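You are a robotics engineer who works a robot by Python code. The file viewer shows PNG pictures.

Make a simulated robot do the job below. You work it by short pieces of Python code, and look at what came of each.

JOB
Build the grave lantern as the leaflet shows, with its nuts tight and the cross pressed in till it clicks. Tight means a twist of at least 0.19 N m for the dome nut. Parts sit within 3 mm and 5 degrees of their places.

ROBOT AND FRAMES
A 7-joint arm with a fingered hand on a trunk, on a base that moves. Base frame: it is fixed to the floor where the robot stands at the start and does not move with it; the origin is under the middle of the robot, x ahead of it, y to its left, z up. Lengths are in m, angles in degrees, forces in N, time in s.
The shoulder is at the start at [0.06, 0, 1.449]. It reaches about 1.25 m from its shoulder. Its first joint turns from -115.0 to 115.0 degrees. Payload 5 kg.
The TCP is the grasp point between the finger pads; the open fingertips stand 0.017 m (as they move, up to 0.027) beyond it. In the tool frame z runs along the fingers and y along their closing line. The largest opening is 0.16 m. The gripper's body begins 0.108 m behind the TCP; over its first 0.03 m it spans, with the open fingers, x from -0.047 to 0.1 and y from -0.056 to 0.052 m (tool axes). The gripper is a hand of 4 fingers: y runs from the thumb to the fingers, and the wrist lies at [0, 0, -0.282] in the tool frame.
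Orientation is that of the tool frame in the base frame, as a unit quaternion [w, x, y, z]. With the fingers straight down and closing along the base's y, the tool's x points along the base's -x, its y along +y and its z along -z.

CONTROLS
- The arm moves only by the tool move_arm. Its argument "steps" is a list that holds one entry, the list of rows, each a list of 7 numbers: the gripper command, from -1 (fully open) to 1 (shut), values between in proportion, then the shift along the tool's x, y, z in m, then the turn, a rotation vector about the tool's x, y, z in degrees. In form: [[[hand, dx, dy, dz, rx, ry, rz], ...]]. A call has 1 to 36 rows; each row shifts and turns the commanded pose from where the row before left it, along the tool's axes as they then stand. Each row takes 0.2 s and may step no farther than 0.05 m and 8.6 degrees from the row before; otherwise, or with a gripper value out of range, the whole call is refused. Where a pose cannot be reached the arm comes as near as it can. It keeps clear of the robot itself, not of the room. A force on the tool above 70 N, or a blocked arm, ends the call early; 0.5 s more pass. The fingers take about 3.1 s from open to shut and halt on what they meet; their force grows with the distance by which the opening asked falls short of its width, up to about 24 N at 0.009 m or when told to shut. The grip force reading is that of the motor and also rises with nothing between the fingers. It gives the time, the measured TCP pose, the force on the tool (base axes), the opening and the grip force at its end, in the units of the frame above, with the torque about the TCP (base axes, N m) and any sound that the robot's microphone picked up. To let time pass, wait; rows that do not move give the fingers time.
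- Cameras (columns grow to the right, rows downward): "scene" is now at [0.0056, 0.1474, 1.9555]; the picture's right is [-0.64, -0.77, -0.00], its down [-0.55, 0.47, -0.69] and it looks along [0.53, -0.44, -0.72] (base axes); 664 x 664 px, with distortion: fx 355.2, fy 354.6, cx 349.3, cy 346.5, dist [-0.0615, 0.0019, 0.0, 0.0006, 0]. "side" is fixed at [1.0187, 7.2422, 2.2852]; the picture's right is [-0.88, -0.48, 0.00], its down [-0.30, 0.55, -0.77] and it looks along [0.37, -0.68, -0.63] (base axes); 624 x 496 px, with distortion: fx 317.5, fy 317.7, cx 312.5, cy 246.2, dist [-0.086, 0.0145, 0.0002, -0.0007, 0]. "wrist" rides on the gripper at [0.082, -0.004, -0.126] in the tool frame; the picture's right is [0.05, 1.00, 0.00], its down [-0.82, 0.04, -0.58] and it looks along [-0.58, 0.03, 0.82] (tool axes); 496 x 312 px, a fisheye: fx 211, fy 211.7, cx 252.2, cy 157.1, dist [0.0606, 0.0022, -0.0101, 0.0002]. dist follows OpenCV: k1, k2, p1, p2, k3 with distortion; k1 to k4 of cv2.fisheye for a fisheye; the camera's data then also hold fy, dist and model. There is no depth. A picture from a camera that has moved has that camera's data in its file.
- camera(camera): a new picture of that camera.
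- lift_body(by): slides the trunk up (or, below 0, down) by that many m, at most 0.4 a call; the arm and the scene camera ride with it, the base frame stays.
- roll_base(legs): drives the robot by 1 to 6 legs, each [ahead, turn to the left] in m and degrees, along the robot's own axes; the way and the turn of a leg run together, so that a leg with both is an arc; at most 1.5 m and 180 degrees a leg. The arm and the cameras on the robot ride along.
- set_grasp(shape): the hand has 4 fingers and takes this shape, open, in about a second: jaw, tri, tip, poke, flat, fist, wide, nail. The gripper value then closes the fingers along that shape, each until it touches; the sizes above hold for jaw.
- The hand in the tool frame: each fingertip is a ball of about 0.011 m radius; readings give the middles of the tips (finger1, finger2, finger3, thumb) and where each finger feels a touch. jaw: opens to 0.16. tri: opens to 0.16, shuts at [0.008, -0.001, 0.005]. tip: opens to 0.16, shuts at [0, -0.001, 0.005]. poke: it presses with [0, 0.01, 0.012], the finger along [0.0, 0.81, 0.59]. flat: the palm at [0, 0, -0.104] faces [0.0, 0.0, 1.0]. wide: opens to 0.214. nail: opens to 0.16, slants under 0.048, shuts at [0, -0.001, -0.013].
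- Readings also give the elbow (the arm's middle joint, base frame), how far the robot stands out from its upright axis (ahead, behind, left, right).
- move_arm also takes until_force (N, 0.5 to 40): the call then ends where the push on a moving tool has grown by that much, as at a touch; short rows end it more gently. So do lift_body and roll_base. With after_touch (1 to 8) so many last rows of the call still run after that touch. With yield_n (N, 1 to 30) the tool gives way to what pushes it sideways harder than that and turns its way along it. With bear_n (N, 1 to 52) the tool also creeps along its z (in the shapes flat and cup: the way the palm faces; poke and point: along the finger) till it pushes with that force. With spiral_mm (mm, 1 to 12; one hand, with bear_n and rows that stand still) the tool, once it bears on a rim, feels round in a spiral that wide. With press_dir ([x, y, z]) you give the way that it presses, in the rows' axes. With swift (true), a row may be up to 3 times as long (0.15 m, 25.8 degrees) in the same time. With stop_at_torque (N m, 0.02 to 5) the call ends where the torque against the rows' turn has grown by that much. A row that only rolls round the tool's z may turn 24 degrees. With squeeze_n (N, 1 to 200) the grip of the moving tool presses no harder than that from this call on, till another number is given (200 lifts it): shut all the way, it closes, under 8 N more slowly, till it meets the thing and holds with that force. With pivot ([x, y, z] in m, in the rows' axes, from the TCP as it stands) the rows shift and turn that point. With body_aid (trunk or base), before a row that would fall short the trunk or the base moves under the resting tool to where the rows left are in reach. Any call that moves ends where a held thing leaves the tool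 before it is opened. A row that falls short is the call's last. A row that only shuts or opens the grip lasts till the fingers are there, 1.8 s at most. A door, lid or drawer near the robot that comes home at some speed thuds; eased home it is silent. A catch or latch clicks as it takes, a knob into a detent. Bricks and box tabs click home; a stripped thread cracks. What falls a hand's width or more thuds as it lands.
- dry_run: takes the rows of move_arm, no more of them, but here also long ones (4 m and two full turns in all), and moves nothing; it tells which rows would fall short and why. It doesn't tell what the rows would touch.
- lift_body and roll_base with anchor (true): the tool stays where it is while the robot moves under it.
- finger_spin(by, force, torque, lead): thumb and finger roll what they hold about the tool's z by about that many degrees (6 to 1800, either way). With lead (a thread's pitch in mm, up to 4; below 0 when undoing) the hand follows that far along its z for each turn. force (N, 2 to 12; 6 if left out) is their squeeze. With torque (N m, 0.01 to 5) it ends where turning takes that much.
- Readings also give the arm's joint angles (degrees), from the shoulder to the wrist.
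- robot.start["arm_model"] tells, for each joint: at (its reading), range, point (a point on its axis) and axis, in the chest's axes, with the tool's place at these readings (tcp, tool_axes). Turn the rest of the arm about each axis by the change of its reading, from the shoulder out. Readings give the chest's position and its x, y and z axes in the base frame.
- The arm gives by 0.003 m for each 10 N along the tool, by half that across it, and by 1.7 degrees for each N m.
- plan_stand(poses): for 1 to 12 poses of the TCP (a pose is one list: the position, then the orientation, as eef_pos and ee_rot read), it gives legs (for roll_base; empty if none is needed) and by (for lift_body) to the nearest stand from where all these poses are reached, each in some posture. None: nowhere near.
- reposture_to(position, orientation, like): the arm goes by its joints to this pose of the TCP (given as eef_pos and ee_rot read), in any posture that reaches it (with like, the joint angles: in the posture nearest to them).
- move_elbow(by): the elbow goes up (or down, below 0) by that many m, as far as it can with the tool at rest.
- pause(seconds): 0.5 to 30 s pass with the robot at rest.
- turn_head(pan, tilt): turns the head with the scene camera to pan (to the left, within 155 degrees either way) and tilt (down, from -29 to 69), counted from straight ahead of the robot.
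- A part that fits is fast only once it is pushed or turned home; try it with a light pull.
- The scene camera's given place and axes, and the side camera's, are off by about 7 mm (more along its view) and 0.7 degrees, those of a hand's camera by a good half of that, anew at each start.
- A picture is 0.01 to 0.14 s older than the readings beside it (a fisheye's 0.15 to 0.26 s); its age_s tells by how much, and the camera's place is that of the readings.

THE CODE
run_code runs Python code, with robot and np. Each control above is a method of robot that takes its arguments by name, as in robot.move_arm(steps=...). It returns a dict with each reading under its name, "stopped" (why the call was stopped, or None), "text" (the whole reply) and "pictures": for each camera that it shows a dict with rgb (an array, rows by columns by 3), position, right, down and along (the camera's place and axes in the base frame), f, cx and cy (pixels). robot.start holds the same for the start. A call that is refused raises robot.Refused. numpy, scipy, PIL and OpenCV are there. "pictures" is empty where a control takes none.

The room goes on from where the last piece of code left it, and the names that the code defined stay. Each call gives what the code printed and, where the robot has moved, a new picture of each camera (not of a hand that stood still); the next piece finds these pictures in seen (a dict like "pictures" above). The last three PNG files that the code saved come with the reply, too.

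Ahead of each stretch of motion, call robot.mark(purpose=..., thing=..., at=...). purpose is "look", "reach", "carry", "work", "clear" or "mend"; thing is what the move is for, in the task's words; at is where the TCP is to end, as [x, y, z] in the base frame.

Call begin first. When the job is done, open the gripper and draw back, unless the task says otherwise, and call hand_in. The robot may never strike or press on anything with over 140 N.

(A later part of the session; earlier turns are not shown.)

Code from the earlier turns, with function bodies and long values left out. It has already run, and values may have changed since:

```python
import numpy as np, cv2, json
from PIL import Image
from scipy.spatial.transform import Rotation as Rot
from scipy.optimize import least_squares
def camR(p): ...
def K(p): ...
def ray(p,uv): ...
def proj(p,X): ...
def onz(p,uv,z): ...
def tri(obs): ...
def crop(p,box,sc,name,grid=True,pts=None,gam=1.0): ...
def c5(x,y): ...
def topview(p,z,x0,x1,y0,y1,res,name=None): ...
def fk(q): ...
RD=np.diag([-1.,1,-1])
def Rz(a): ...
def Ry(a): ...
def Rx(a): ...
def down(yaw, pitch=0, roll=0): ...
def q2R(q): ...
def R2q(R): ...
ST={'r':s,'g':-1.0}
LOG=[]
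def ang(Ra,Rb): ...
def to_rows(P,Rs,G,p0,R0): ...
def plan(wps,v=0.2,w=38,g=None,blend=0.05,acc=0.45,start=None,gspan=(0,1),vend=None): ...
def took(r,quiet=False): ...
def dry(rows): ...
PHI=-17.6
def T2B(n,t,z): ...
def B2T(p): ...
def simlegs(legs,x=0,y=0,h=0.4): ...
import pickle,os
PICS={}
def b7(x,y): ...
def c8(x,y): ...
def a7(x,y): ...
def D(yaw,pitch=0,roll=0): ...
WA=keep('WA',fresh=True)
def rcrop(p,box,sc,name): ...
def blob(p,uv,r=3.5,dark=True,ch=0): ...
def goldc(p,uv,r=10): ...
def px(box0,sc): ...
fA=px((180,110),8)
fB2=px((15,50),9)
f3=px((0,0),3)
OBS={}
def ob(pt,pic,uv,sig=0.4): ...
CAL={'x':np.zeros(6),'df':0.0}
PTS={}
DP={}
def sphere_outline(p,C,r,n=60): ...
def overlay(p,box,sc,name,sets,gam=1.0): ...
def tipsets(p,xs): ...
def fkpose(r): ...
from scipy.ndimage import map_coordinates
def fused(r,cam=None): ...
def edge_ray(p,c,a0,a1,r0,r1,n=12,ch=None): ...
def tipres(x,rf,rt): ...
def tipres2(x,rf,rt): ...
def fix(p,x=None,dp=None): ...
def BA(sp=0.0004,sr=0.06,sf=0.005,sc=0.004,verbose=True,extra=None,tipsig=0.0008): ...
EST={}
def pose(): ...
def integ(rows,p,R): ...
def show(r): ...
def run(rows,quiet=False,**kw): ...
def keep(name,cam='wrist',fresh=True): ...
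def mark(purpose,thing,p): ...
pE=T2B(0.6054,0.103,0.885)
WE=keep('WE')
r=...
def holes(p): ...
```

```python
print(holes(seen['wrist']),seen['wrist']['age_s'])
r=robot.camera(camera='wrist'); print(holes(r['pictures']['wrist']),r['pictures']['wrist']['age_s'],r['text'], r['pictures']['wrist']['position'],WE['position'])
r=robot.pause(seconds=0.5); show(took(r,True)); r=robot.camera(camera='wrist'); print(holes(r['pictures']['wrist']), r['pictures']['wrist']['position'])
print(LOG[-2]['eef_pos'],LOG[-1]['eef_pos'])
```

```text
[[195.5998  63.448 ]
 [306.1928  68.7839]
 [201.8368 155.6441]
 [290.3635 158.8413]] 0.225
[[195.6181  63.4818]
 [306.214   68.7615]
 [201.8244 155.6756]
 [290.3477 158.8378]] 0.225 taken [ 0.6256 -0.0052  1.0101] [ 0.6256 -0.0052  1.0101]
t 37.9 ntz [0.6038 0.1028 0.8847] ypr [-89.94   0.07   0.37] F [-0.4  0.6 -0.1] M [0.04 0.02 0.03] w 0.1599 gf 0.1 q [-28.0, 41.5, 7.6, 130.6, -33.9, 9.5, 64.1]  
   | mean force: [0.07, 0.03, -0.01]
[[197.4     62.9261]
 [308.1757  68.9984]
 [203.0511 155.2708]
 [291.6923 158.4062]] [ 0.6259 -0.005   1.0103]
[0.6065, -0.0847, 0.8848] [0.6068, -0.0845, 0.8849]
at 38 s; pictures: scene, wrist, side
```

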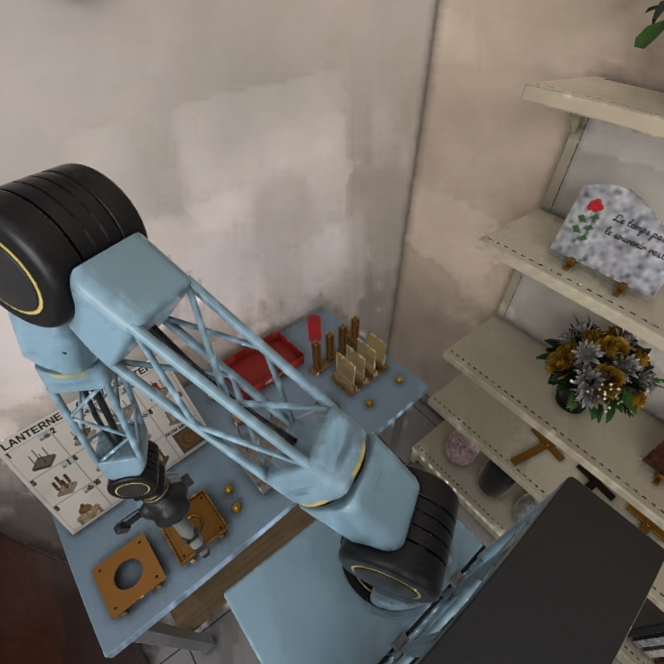

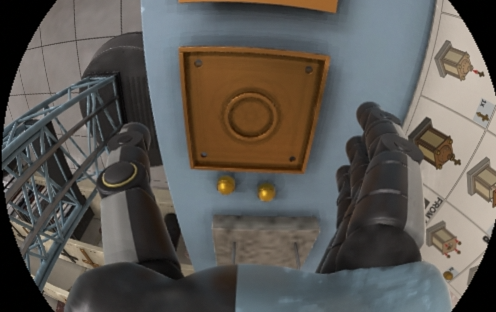

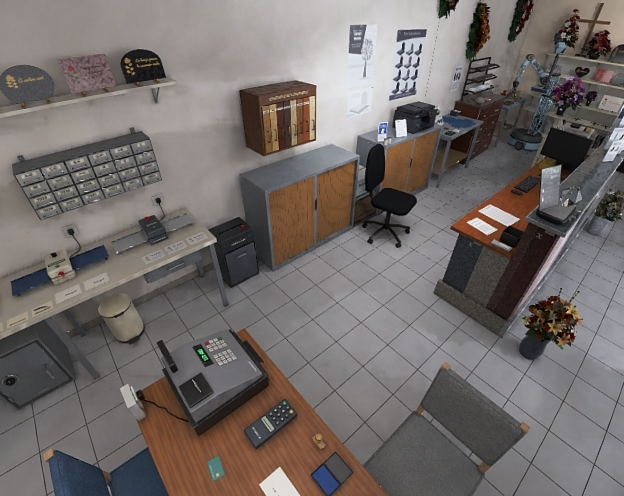

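```python
def look(name,wait=True):
    if wait:
        p,R=pose(); took(robot.pause(seconds=0.5),True); EST['pred']=(p,R); EST['k']=0.3
    r=ST['r']; p=dict(robot.camera(camera='wrist')['pictures']['wrist'])
    pf,Rf=fused(r,p); p0,R0=pose()
    p['tp']=(pf*2+p0)/3; p['tR']=Rot.from_matrix(np.array([Rf,R0])).mean(weights=[2,1]).as_matrix(); p['tips']=r['fingertips']
    EST['p'],EST['R']=p['tp'].copy(),p['tR'].copy()
    PICS[name]=p; return p
WF=look('WF',False)
for k in list(OBS):
    if 'WE' in OBS[k]:
        uv,sg=OBS[k]['WE']
        if k[0]=='b': ob(k,'WF',blob(WF,uv+[1.5,0],5.0),0.3)
        elif k.startswith('nut'): ob(k,'WF',goldc(WF,uv+[1,0],11)[0],0.5)
LOOSE={'WA','WB','WC','WD','WE'}
def BA(sp=0.0004,sr=0.06,sf=0.004,sc=0.003,verbose=True,extra=None,tipsig=0.0008,skip=()):
    O={k:{n:v for n,v in OBS[k].items() if n not in skip} for k in OBS}
    names=[k for k in O if len(O[k])>=2]; pics=sorted({n for k in names for n in O[k]})
    X0=[tri([(fix(PICS[n]),O[k][n][0]) for n in O[k]])[0] for k in names]
    by={n:[(i,)+O[k][n] for i,k in enumerate(names) if n in O[k]] for n in pics}
    by={n:(np.array([a[0] for a in v]),np.array([a[1] for a in v]),np.array([a[2] for a in v])) for n,v in by.items()}
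    SP=np.array([0.0018 if n in LOOSE else sp for n in pics])[:,None]; SR=np.radians([0.35 if n in LOOSE else sr for n in pics])[:,None]
    def un(v): return v[:9],v[9:9+6*len(pics)].reshape(-1,6),v[9+6*len(pics):].reshape(-1,3)
    def res(v):
        x,dp,X=un(v); o=[x[:3]/0.005,x[3:6]/np.radians(0.5),[x[6]/sf],x[7:9]/sc,(dp[:,:3]/SP).ravel(),(dp[:,3:]/SR).ravel(),np.concatenate(tipres2(x,.010,.012))/tipsig]
        if extra: o.append(extra(dict(zip(names,X))))
        for j,n in enumerate(pics):
            idx,uv,sg=by[n]; o.append(((proj(fix(PICS[n],x,dp[j]),X[idx])-uv)/sg[:,None]).ravel())
        return np.concatenate(o)
    v0=np.r_[np.r_[CAL['x'],0,0,0][:9],np.zeros(6*len(pics)),np.ravel(X0)]
    so=least_squares(res,v0,x_scale=0.001,loss='soft_l1',f_scale=2.0)
    x,dp,X=un(so.x); CAL['x']=x.copy(); sd=np.sqrt(np.diag(np.linalg.inv(so.jac.T@so.jac))); sx,_,sX=un(sd)
    print('cost %.1f'%so.cost,'n',len(so.fun)-len(v0),'cal mm',(x[:3]*1e3).round(2),'+-',(sx[:3]*1e3).round(2),'deg',np.degrees(x[3:6]).round(2),'+-',np.degrees(sx[3:6]).round(2),'f,c',x[6:],sx[6:])
    for j,n in enumerate(pics):
        DP[n]=dp[j]
        if verbose: print(n,(B2T(dp[j,:3])*1e3).round(2),np.degrees(B2T(dp[j,3:])).round(2))
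    for i,k in enumerate(names):
        PTS[k]=X[i].copy()
        if verbose is True or (verbose and any(k.startswith(a) for a in verbose)): print(k,B2T(X[i]),(sX[i]*1e3).round(1),{n:tuple((proj(fix(PICS[n],x,DP[n]),X[i])[0]-O[k][n][0]).round(1).tolist()) for n in O[k]})
def square(X,pre,sig=0.00015,pitch=None):
    P=np.array([X[pre+s] for s in ('FL','BL','BR','FR')]); e=np.roll(P,-1,0)-P; L=np.linalg.norm(e,axis=1)
    return np.r_[(P[:,2]-P[:,2].mean())/sig,(L-(pitch or L.mean()))/sig,(np.linalg.norm(P[0]-P[2])-np.linalg.norm(P[1]-P[3]))/sig],L.mean()
def cons(X):
    a,L=square(X,'rod'); return np.r_[a,square(X,'b',pitch=L)[0],square(X,'t',pitch=L)[0],square(X,'r',0.0005)[0],square(X,'st',0.0005)[0],(X['nutA'][2]-X['nutB'][2])/0.0003]
BA(verbose=['rod','b','r','nut','st','t'],extra=cons)
def cam(n): return fix(PICS[n],None,DP.get(n))
print(B2T(onz(cam('WB'),[fB2(610,135),fB2(680,122),fB2(915,98),fB2(985,85)],0.82)))
```

```text
cost 32.1 n 194 cal mm [ 0.19  2.01 -5.61] +- [0.59 0.7  0.6 ] deg [ 0.    0.07 -0.52] +- [0.2  0.21 0.13] f,c [-0.0009 -0.0007  0.0003] [0.003  0.0028 0.0028]
WA [ 0.15 -0.84 -0.13] [-0.06 -0.33 -0.29]
WB [ 0.48  1.02 -0.02] [-0.15 -0.08 -0.4 ]
WC [-0.23  0.36  0.09] [0.07 0.11 0.22]
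WD [-1.66 -3.58  0.33] [-0.54  0.17  0.03]
WE [ 0.72  0.24 -0.17] [ 0.26 -0.29 -0.12]
WF [ 0.01  0.1  -0.  ] [-0.   -0.01  0.01]
rodBL [ 0.6903 -0.1137  0.9798] [0.7 1.  0.9] {'WA': (-0.2, 0.6), 'WB': (-0.2, -0.3), 'WC': (0.1, -0.3)}
rodBR [ 0.6911 -0.2136  0.9798] [0.9 1.2 0.9] {'WA': (0.2, 0.0), 'WB': (0.3, 0.1), 'WC': (0.0, -0.6)}
rodFR [ 0.5912 -0.2144  0.9798] [0.9 1.1 0.9] {'WA': (-0.0, -0.2), 'WB': (-0.2, 0.1), 'WC': (-0.1, 0.5)}
rodFL [ 0.5903 -0.1145  0.9798] [0.8 0.9 0.9] {'WB': (0.3, -0.2), 'WC': (-0.4, 0.1)}
stBL [ 0.7248 -0.0796  0.8277] [0.9 1.1 1.3] {'WA': (0.1, -0.2), 'WB': (-0.6, 0.2), 'WC': (0.1, 0.6), 'WE': (1.0, -0.6)}
stBR [ 0.7266 -0.248   0.8278] [1.2 1.4 1.4] {'WA': (-0.9, -1.0), 'WB': (-0.2, 0.8), 'WC': (-0.4, -0.2)}
stFR [ 0.558  -0.2498  0.8277] [1.2 1.4 1.3] {'WA': (-0.4, 0.3), 'WB': (-0.4, 0.0), 'WC': (0.3, 0.6)}
stFL [ 0.5564 -0.0812  0.8278] [0.9 1.  1.3] {'WB': (0.4, 0.1), 'WC': (-0.1, 0.0), 'WE': (-0.2, -0.4)}
bBL [0.6547 0.15   0.8247] [0.5 0.5 0.9] {'WB': (0.1, 0.0), 'WD': (0.0, -0.1), 'WE': (-0.0, 0.3), 'WF': (-0.2, -0.0)}
bBR [0.6551 0.05   0.8246] [0.5 0.6 0.9] {'WB': (-0.4, 0.1), 'WC': (0.1, 0.1), 'WD': (-0.1, 0.1), 'WA': (0.1, 0.6), 'WE': (0.2, 0.1), 'WF': (0.2, 0.2)}
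bFL [0.5547 0.1494 0.8247] [0.5 0.5 0.9] {'WB': (0.5, -0.4), 'WE': (-0.1, -0.0), 'WF': (-0.2, -0.0)}
bFR [0.5552 0.0494 0.8248] [0.5 0.6 0.9] {'WC': (-0.0, -0.0), 'WB': (0.0, 0.7), 'WE': (-0.0, -0.2), 'WF': (0.2, -0.3)}
tBL [0.6531 0.3195 0.8252] [0.9 0.9 1.4] {'WB': (-0.1, 0.0), 'WD': (0.0, 0.1)}
tBR [0.654  0.2195 0.8252] [0.7 0.7 1.4] {'WB': (0.1, -0.1), 'WD': (-0.0, -0.0)}
tFL [0.5532 0.3185 0.8251] [0.9 1.  1.4] {'WB': (-0.1, 0.1), 'WD': (-0.0, 0.1)}
tFR [0.5541 0.2186 0.8252] [0.7 0.8 1.4] {'WB': (0.1, -0.0), 'WD': (0.0, -0.1)}
nutA [ 0.6332 -0.0176  0.8102] [0.6 0.8 1.1] {'WA': (-0.1, -0.4), 'WB': (-0.2, 0.1), 'WC': (0.1, 0.1), 'WE': (-0.1, -0.1), 'WF': (0.0, -0.0)}
nutB [ 0.5784 -0.0078  0.8101] [0.7 0.8 1.1] {'WB': (-0.1, 0.0), 'WC': (-0.0, -0.1), 'WE': (-0.0, -0.0), 'WF': (0.1, 0.2)}
nutD [ 0.5792 -0.6565  0.8084] [6.  9.6 7.2] {'WB': (0.0, 0.0), 'WC': (0.1, -0.1)}
rFL [0.5397 0.1649 0.831 ] [0.8 0.7 1.4] {'WE': (-0.1, -0.1), 'WB': (0.2, -0.6), 'WD': (-0.2, 0.4)}
rBL [0.6702 0.1651 0.831 ] [0.7 0.7 1.3] {'WE': (-0.1, -0.4), 'WB': (-0.1, -0.4), 'WD': (0.4, 0.4)}
rFR [0.54   0.0343 0.831 ] [0.9 0.9 1.4] {'WE': (0.0, 0.0), 'WC': (-0.1, -0.1)}
rBR [0.6706 0.0345 0.8309] [0.7 1.  1.4] {'WE': (-0.1, 0.3), 'WC': (-0.1, -0.3), 'WD': (-0.1, -0.1)}
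[[0.6736 0.1426 0.82  ]
 [0.6746 0.1221 0.82  ]
 [0.6749 0.0607 0.82  ]
 [0.6765 0.0438 0.82  ]]
at 38 s; pictures: none, as the robot has not moved
```

```python
def gw(w): return 1-w/0.08
def still(g,n=1): return [[g,0,0,0,0,0,0] for _ in range(n)]
def tips(): 
    print('tips',ST['r']['fingertips'],{k:v for k,v in ST['r'].items() if 'touch' in k})
pG=T2B(0.6049,0.0997,0.8325)
mark('reach','base plate',pG)
run(plan([(pG,D(270.3))],v=0.08,g=gw(0.15),acc=0.25)); tips()
run(still(gw(0.11))); tips()
WG=look('WG'); crop(WG,(100,30,400,240),5,'a.png',gam=0.8)
```

```text
t 39.6 ntz [0.6056 0.0994 0.8326] ypr [-89.79  -0.06  -0.06] F [0.1 0.4 1. ] M [0.01 0.01 0.02] w 0.1534 gf 5.3 q [-30.7, 47.9, 3.6, 128.5, -34.2, 4.4, 64.1]  
tips [[0.0298, 0.0851, 0.007], [-0.0009, 0.0867, 0.007], [-0.0299, 0.0861, 0.0067], [-0.0006, -0.0851, 0.0054]] {}
t 41.1 ntz [0.6059 0.0991 0.8327] ypr [-89.85  -0.09  -0.1 ] F [-2.2  0.3  1.1] M [-0.04  0.07  0.03] w 0.128 gf 24.4 q [-30.6, 47.9, 3.7, 128.5, -34.2, 4.5, 64.1]  
   | mean force: [-0.5, 0.32, 0.46]
   | touch: [[0.0295, 0.0639, 0.0072], [0.0, 0.0638, 0.0065], [-0.03, 0.0642, 0.0065], [0.0002, -0.0676, 0.004]]
tips [[0.0297, 0.0714, 0.0072], [0.0003, 0.0716, 0.0069], [-0.0299, 0.0719, 0.0065], [0.0, -0.0774, 0.0043]] {'touch': [[0.0295, 0.0639, 0.0072], [0.0, 0.0638, 0.0065], [-0.03, 0.0642, 0.0065], [0.0002, -0.0676, 0.004]]}
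at 42 s; pictures: scene, wrist, side, a.png
```

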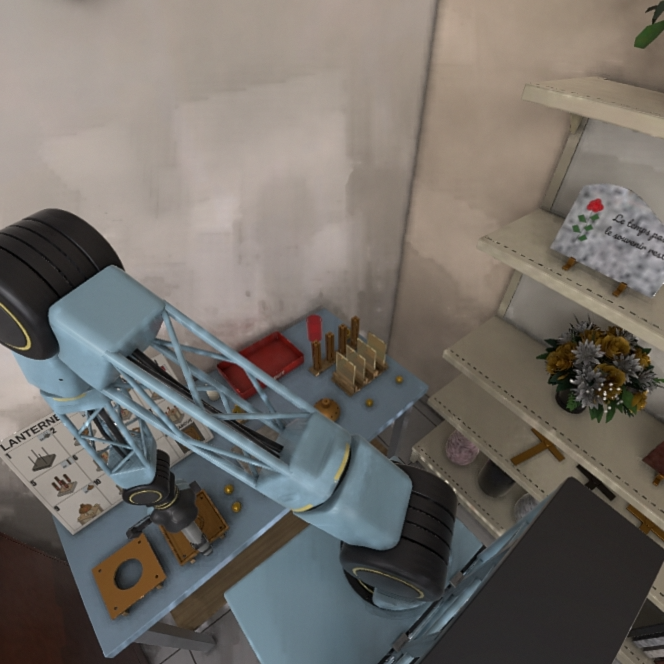

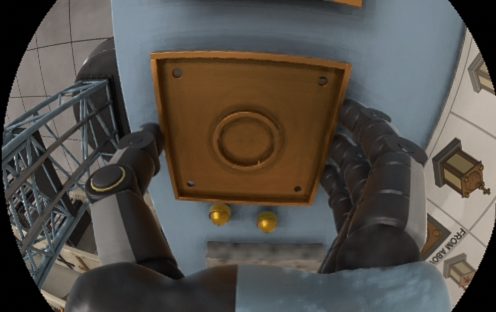

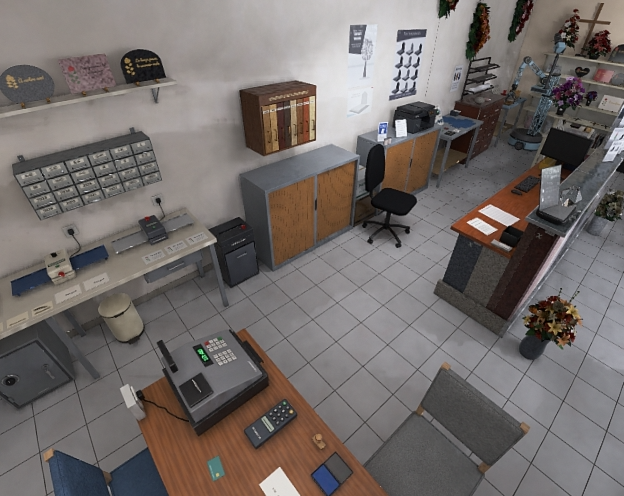

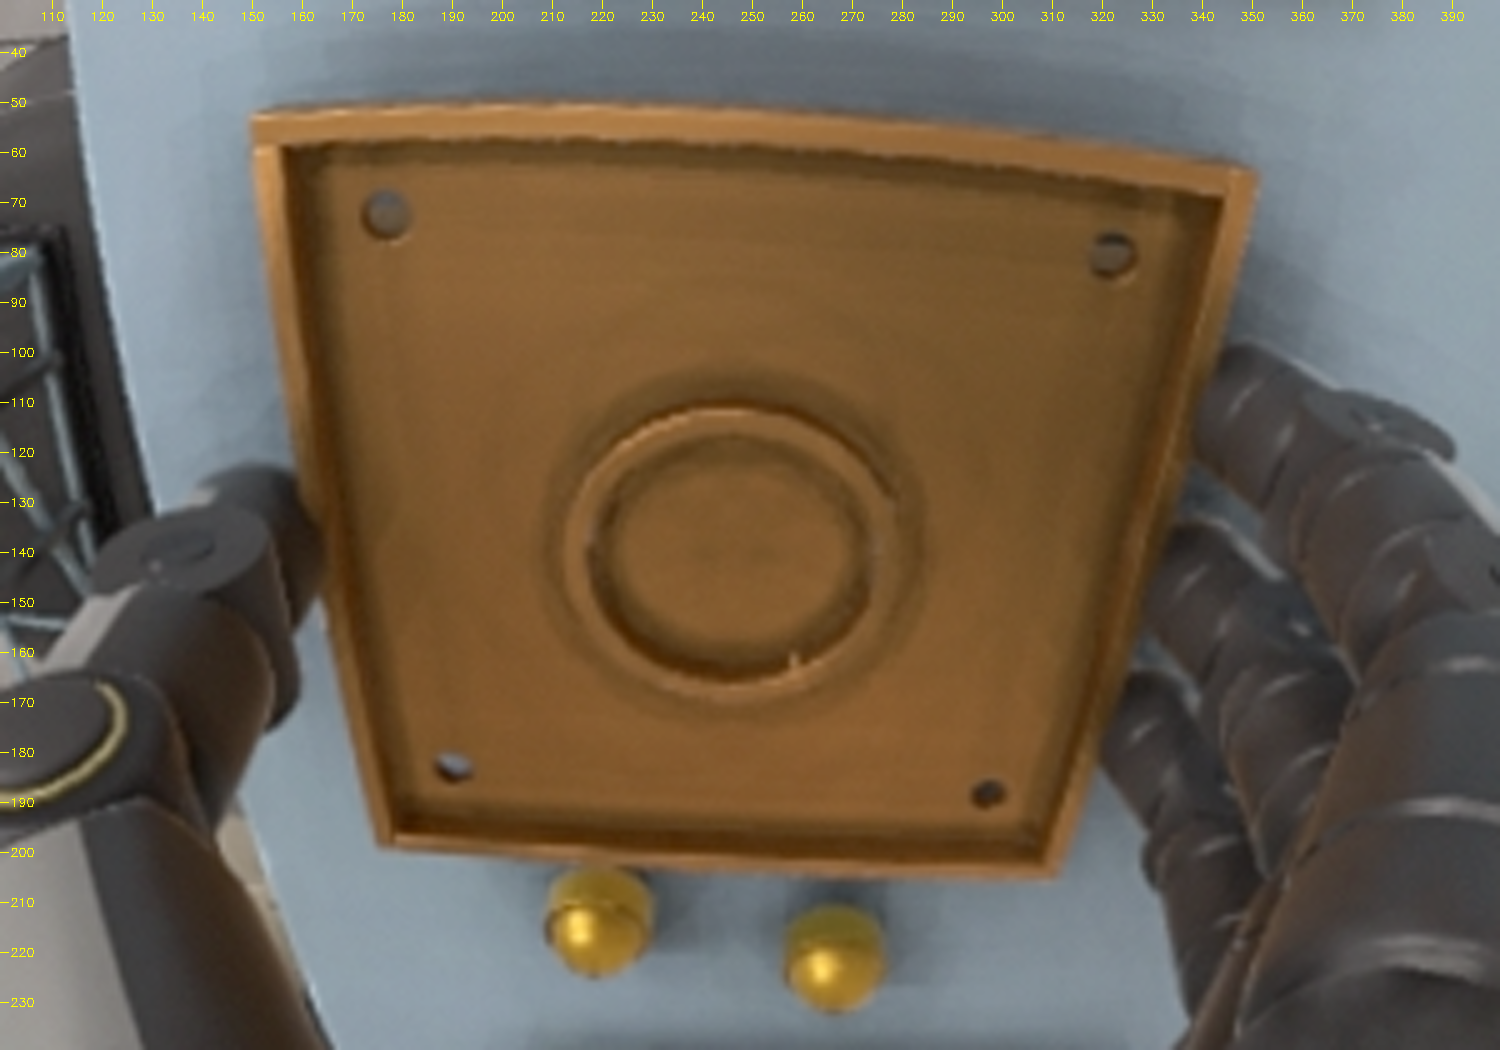

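```python
for k,uv in [('nutB',(219.5,213)),('nutA',(266.3,220.5))]:
    pass
p0,R0=pose()
pH=T2B(0.6407,-0.015,1.004)
mark('carry','base plate',pH)
run(plan([(p0+[0,0,0.05],None),(pH,D(270.46))],v=0.15,blend=0.04,acc=0.3))
WH=look('WH'); show(ST['r']); tips(); crop(WH,(100,30,400,280),5,'a.png',gam=0.8)
```

```text
t 44.2 ntz [ 0.6409 -0.0139  1.0039] ypr [-89.43   0.14   0.02] F [ 0.7  0.1 -6.8] M [-0.01 -0.01 -0.02] w 0.1268 gf 24.3 q [1.4, 27.6, 24.0, 133.7, -28.7, 23.4, 43.1]  
   | touch: [[0.03, 0.0647, 0.0066], [-0.0004, 0.0635, 0.0067], [-0.03, 0.0638, 0.0068], [-0.0003, -0.0682, 0.0041]]
t 44.7 ntz [ 0.6409 -0.0131  1.0036] ypr [-89.33   0.2    0.  ] F [ 0.1  0.3 -7.7] M [ 0.02 -0.02 -0.01] w 0.1268 gf 23.2 q [1.3, 27.6, 23.9, 133.7, -28.7, 23.4, 43.1]  
   | mean force: [-0.15, -0.07, -7.28]
   | touch: [[0.0295, 0.0637, 0.007], [0.0005, 0.0644, 0.0073], [-0.0296, 0.0645, 0.0078], [-0.0001, -0.0683, 0.0044]]
tips [[0.0297, 0.0714, 0.0072], [0.0003, 0.0716, 0.0069], [-0.0299, 0.0719, 0.0065], [-0.0004, -0.0785, 0.0051]] {'touch': [[0.0295, 0.0637, 0.007], [0.0005, 0.0644, 0.0073], [-0.0296, 0.0645, 0.0078], [-0.0001, -0.0683, 0.0044]]}
at 45 s; pictures: scene, wrist, side, a.png
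```

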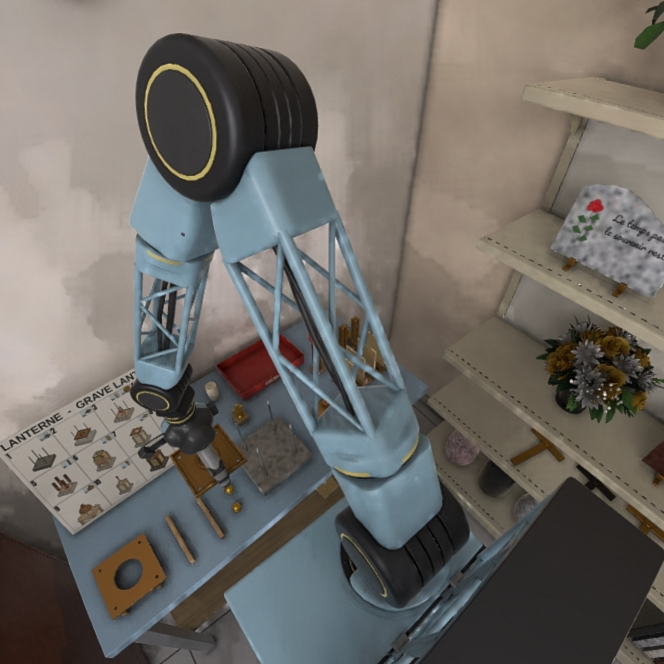

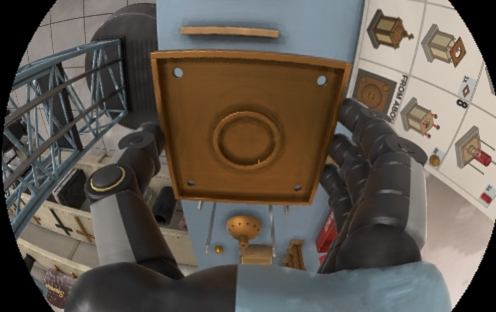

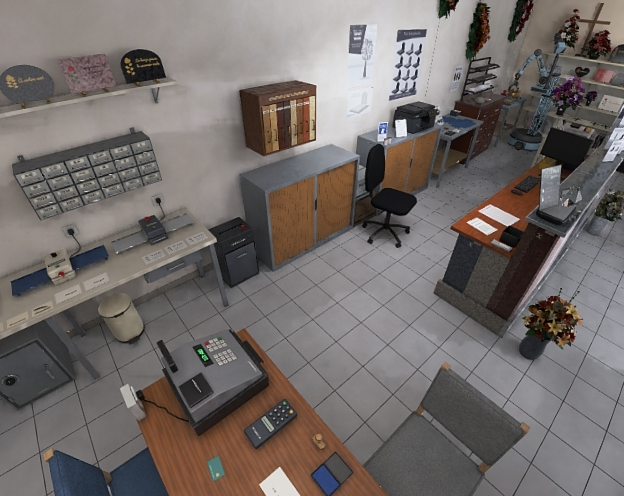

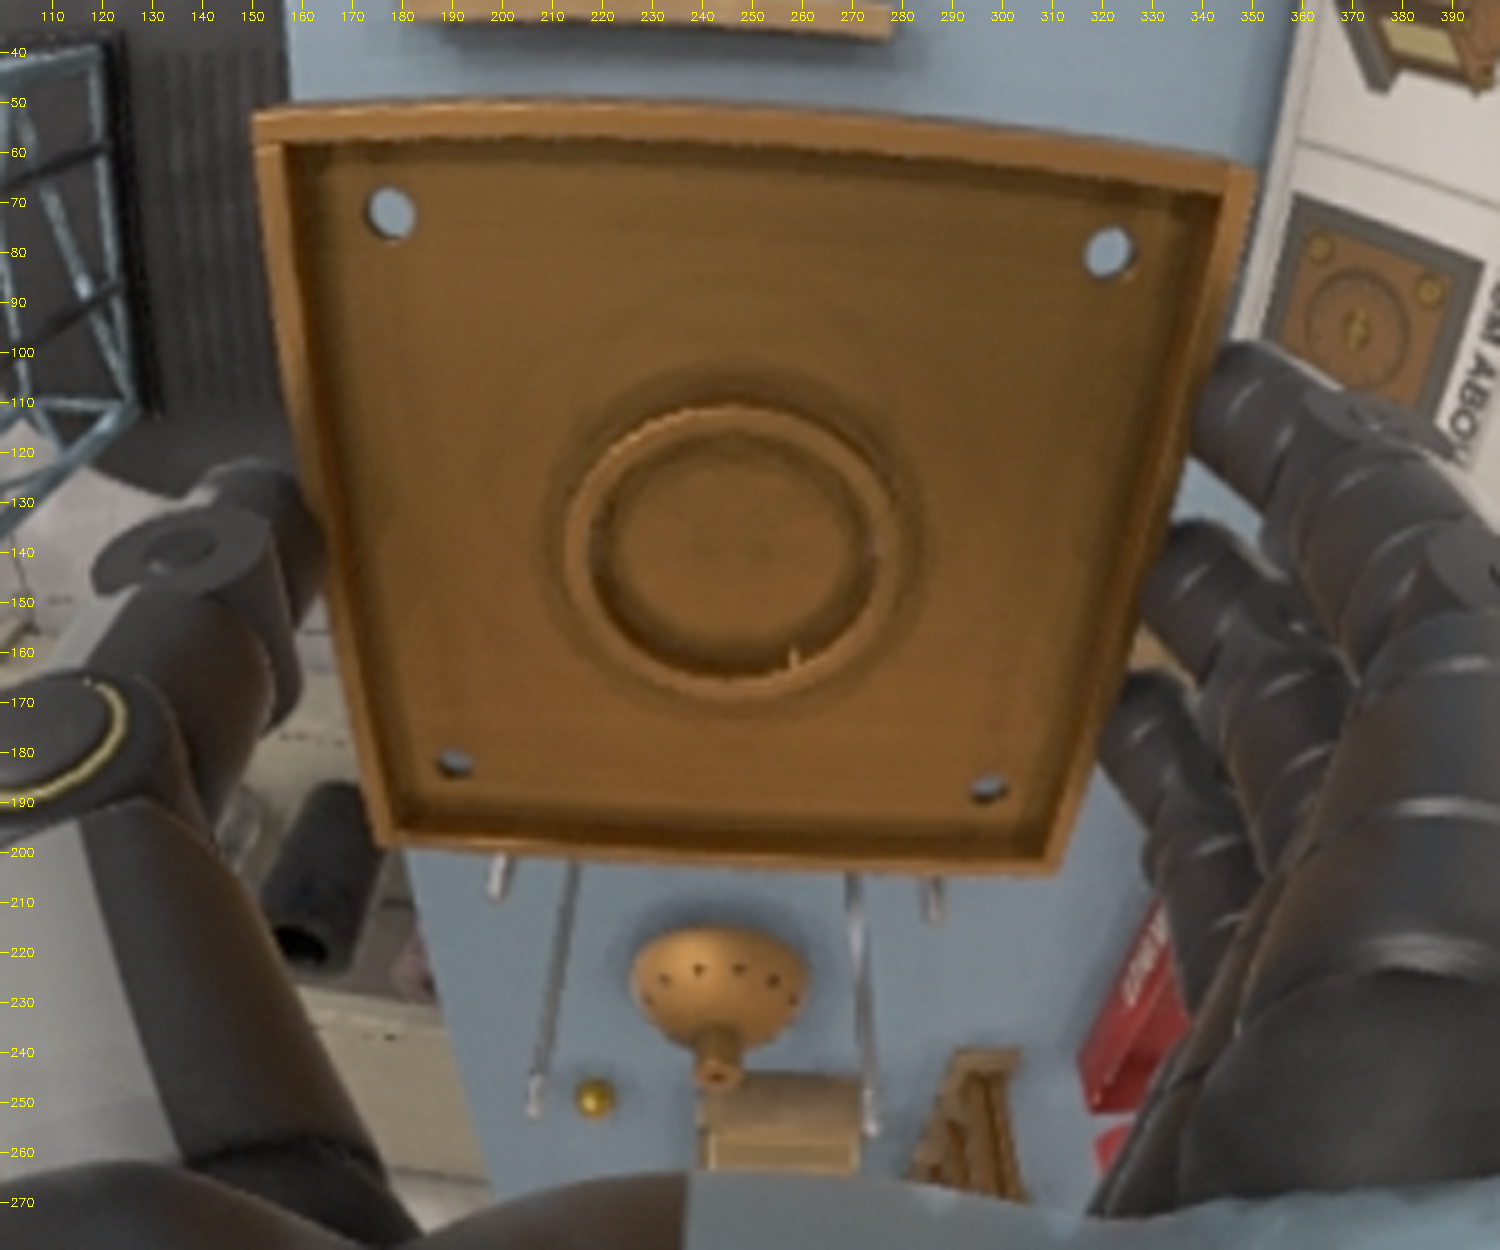

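```python
def tcam(p):
    q=dict(p); q['tp']=np.zeros(3); q['tR']=np.eye(3); return fix(q)
def samp(im,uv,order=1): return map_coordinates(im,[uv[...,1],uv[...,0]],order=order,mode='nearest')
from scipy.ndimage import gaussian_filter
def gradmag(p,sig=0.6):
    a=p['rgb'].astype(float); a=np.log(a+12)
    gx=np.stack([gaussian_filter(a[...,c],sig,order=(0,1)) for c in range(3)],-1); gy=np.stack([gaussian_filter(a[...,c],sig,order=(1,0)) for c in range(3)],-1)
    return gx,gy
def circ(C,r,n=48,a0=0,a1=360,ax=None):
    th=np.radians(np.linspace(a0,a1,n,endpoint=(a1-a0)<360)); P=np.c_[np.cos(th),np.sin(th),0*th]*r
    if ax is not None: P=P@ax.T
    return np.array(C)+P
def seg(A,B,n=20): return np.linspace(np.array(A,float),np.array(B,float),n)
def edgescore(G,uv,pw=1.0):
    t=np.gradient(uv,axis=0); t/=np.linalg.norm(t,axis=1)[:,None]+1e-12
    g=np.stack([samp(G[0][...,c],uv,3 if False else 1)*t[:,1]-samp(G[1][...,c],uv)*t[:,0] for c in range(3)],1)
    return (np.linalg.norm(g,axis=1)**pw).mean()
from scipy.optimize import minimize
def fitmodel(fn,v0,step,pics,pw=0.7):
    """fn(v,i)-> list of 3D polylines for picture i"""
    Gs=[gradmag(p) for p in pics]; v0=np.array(v0,float); step=np.array(step,float)
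    def f(u): return -np.mean([np.mean([edgescore(G,proj(p,L),pw) for L in fn(v0+u*step,i)]) for i,(p,G) in enumerate(zip(pics,Gs))])
    so=minimize(f,np.zeros(len(v0)),method='Nelder-Mead',options=dict(initial_simplex=np.vstack([np.zeros(len(v0)),np.eye(len(v0))]),xatol=0.01,fatol=1e-6,maxiter=3000))
    so=minimize(f,so.x,method='Powell',options=dict(xtol=0.01,ftol=1e-5)) if False else so
    return v0+so.x*step,-so.fun
qH=tcam(WH)
def platemodel(v,i=0):
    x,y,z,rx,ry,rz,h,w,wi,hr=v; R=Rot.from_rotvec([rx,ry,rz]).as_matrix(); o=np.array([x,y,z]); L=[]
    for sx in(-1,1):
        for sy in(-1,1): L.append(circ([sx*.05,sy*.05,0],hr,24))
    for ww in (w,wi):
        c=[[ww,ww,-h],[ww,-ww,-h],[-ww,-ww,-h],[-ww,ww,-h]]
        for k in range(4): L.append(seg(c[k],c[(k+1)%4],30))
    return [o+l@R.T for l in L]
print(onz(qH,[(178,72),(321,80),(190.5,182.5),(296.5,187.5)],0.008))
v,sc=fitmodel(platemodel,[0,-.002,.008,0,0,0,.007,.0655,.0617,.0035],[.0005]*3+[.004]*3+[.0005]*4,[qH]); print(v[:3]*1e3,np.degrees(v[3:6]),v[6:]*1e3,sc); VPL=v
overlay(WH,(140,40,360,260),7,'a.png',[np.vstack([proj(qH,l) for l in platemodel(v)]),proj(fix(WH),[PTS['rod'+k] for k in('FL','BL','BR','FR')])],gam=0.8)
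crop(WH,(190,195,295,262),14,'b.png',pts=proj(fix(WH),[PTS['rod'+k] for k in('FL','BL','BR','FR')]))
```

```text
[[ 0.0502 -0.0503  0.008 ]
 [ 0.0502  0.0466  0.008 ]
 [-0.0481 -0.0507  0.008 ]
 [-0.0481  0.0465  0.008 ]]
[-0.7745 -1.8666 12.5247] [ 0.098 -0.08   0.017] [ 8.5391 65.8931 61.5679  3.0759] 0.5164949191526449
at 45 s; pictures: a.png, b.png
```

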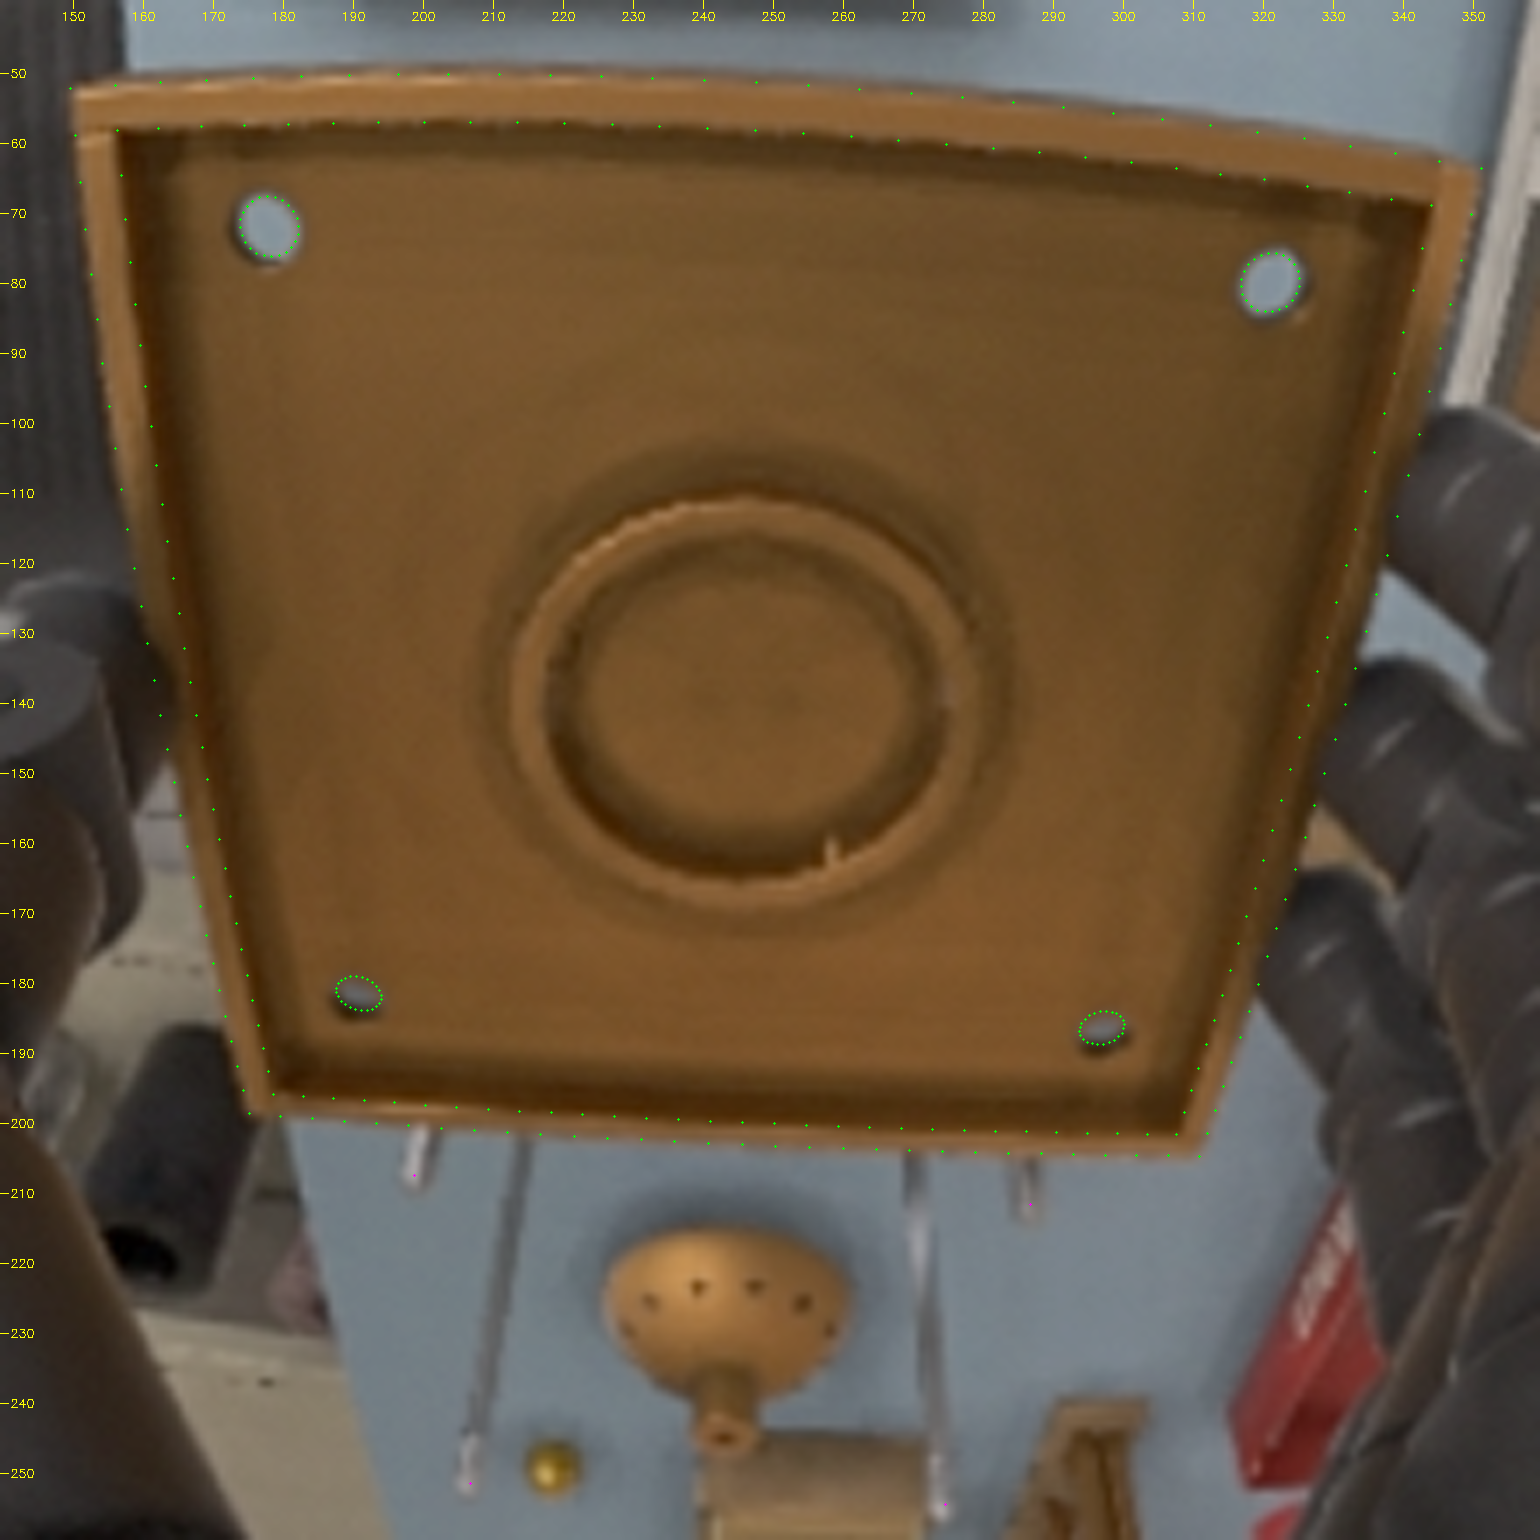

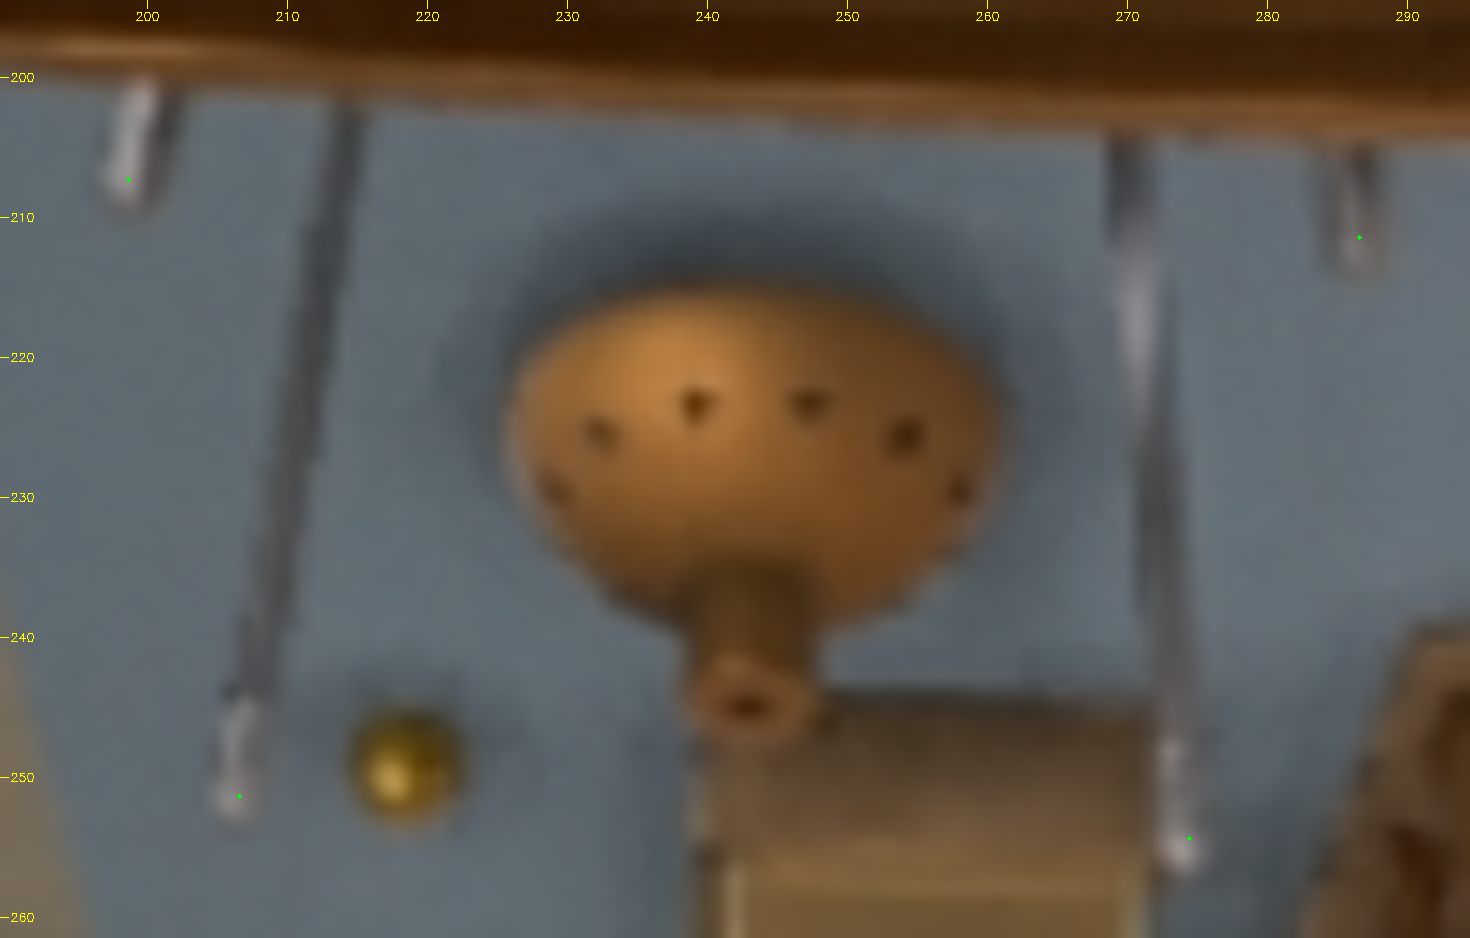

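```python
fH=px((190,195),14)
for k,uv in [('rodFL',fH(130,186)),('rodBL',fH(1352,247)),('rodFR',fH(237,804)),('rodBR',fH(1180,852))]: ob(k,'WH',uv,0.5)
ob('dome','WH',blob(WH,fH(747,706),2.2),0.3); ob('nutC','WH',goldc(WH,fH(405,765),6)[0],0.4)
BA(verbose=['rod'],extra=cons)
def rodframe():
    P=np.array([PTS['rod'+k] for k in('FL','BL','BR','FR')]); Tt=B2T(P); c=Tt.mean(0); d=(Tt[1]-Tt[0])+(Tt[2]-Tt[3])
    return c,np.degrees(np.arctan2(d[1],d[0]))
RCn,RYaw=rodframe(); print(RCn,RYaw)
def place(obj_tool,target,R): return np.array(target)-R@np.array(obj_tool)
Rt=D(270+RYaw); off=np.array([VPL[0],VPL[1],0.013])
pI=place(off,T2B(RCn[0],RCn[1],0.987),Rt); print(B2T(pI))
mark('carry','base plate',pI)
run(plan([(pI+[0,0,0.003]+T2B(0,0.03,0),Rt),(pI,Rt)],v=0.12,acc=0.2))
WI=look('WI'); show(ST['r'])
rods=[PTS['rod'+k] for k in('FL','BL','BR','FR')]
uv=proj(fix(WI),rods); print(uv)
def mosaic(p,uvs,half,sc,name,sets=(),gam=0.8):
    ims=[]
    for u,v in uvs:
        u=int(np.clip(round(u),half,496-half));v=int(np.clip(round(v),half,312-half))
        overlay(p,(u-half,v-half,u+half,v+half),sc,'_t.png',sets,gam=gam); ims.append(np.array(Image.open('_t.png')))
    os.remove('_t.png')
    if len(ims)==4: a=np.vstack([np.hstack(ims[:2]),np.hstack([ims[3],ims[2]])])
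    else: a=np.hstack(ims)
    Image.fromarray(a).save(name)
mosaic(WI,uv,14,20,'a.png',[np.vstack([proj(fix(WI),circ(r,.0023,20)) for r in rods])])
```

```text
cost 34.2 n 205 cal mm [ 0.08  1.87 -5.78] +- [0.54 0.62 0.57] deg [-0.01  0.14 -0.53] +- [0.19 0.19 0.13] f,c [-0.0004 -0.0011  0.0003] [0.003  0.0028 0.0027]
WA [-0.31 -1.16  0.13] [-0.02 -0.33 -0.41]
WB [0.19 0.57 0.19] [-0.09 -0.02 -0.5 ]
WC [-0.24  0.19  0.54] [0.02 0.15 0.11]
WD [-1.68 -3.73  0.42] [-0.58  0.19 -0.03]
WE [ 0.71  0.18 -0.19] [ 0.21 -0.28 -0.17]
WF [-0.02  0.01  0.02] [-0.   -0.01  0.01]
WH [ 0.07  0.14 -0.07] [ 0.01 -0.    0.02]
rodBL [ 0.6901 -0.1142  0.98  ] [0.5 0.8 0.8] {'WA': (-0.2, 0.6), 'WB': (-0.1, -0.3), 'WC': (0.1, -0.2), 'WH': (0.2, -0.0)}
rodBR [ 0.6908 -0.2141  0.9801] [0.7 1.1 0.8] {'WA': (0.2, 0.0), 'WB': (0.3, 0.1), 'WC': (-0.0, -0.5), 'WH': (0.3, -0.4)}
rodFR [ 0.5909 -0.2148  0.98  ] [0.7 1.  0.8] {'WA': (-0.0, -0.3), 'WB': (-0.2, 0.1), 'WC': (-0.1, 0.5), 'WH': (-0.3, -0.0)}
rodFL [ 0.5902 -0.1148  0.98  ] [0.6 0.8 0.8] {'WB': (0.3, -0.2), 'WC': (-0.3, 0.1), 'WH': (-0.4, 0.1)}
[ 0.6405 -0.1644  0.98  ] 0.36222731083109494
[ 0.6424 -0.1637  1.    ]
t 47.1 ntz [ 0.6426 -0.1642  1.    ] ypr [-89.72   0.02   0.02] F [ 1.3 -0.5 -8.1] M [ 0.02 -0.03  0.02] w 0.1268 gf 23.7 q [21.0, 27.2, 24.1, 136.1, -30.8, 21.5, 26.4]  
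   | touch: [[0.0293, 0.0642, 0.0076], [0.0003, 0.0644, 0.0077], [-0.0296, 0.0634, 0.0068], [-0.0002, -0.0676, 0.0044]]
t 47.6 ntz [ 0.6426 -0.1641  0.9999] ypr [-89.79   0.14  -0.01] F [-0.2  0.5 -7.5] M [-0.01 -0.03  0.03] w 0.1268 gf 23.8 q [20.9, 27.2, 24.1, 136.1, -30.8, 21.6, 26.6]  
   | mean force: [0.02, 0.26, -7.56]
   | touch: [[0.0298, 0.0643, 0.0074], [-0.0005, 0.0637, 0.0066], [-0.0305, 0.0637, 0.0071], [0.0006, -0.0678, 0.0036]]
[[180.5516  69.228 ]
 [317.7391  76.561 ]
 [295.617  180.6718]
 [192.3125 175.9452]]
at 48 s; pictures: scene, wrist, side, a.png
```

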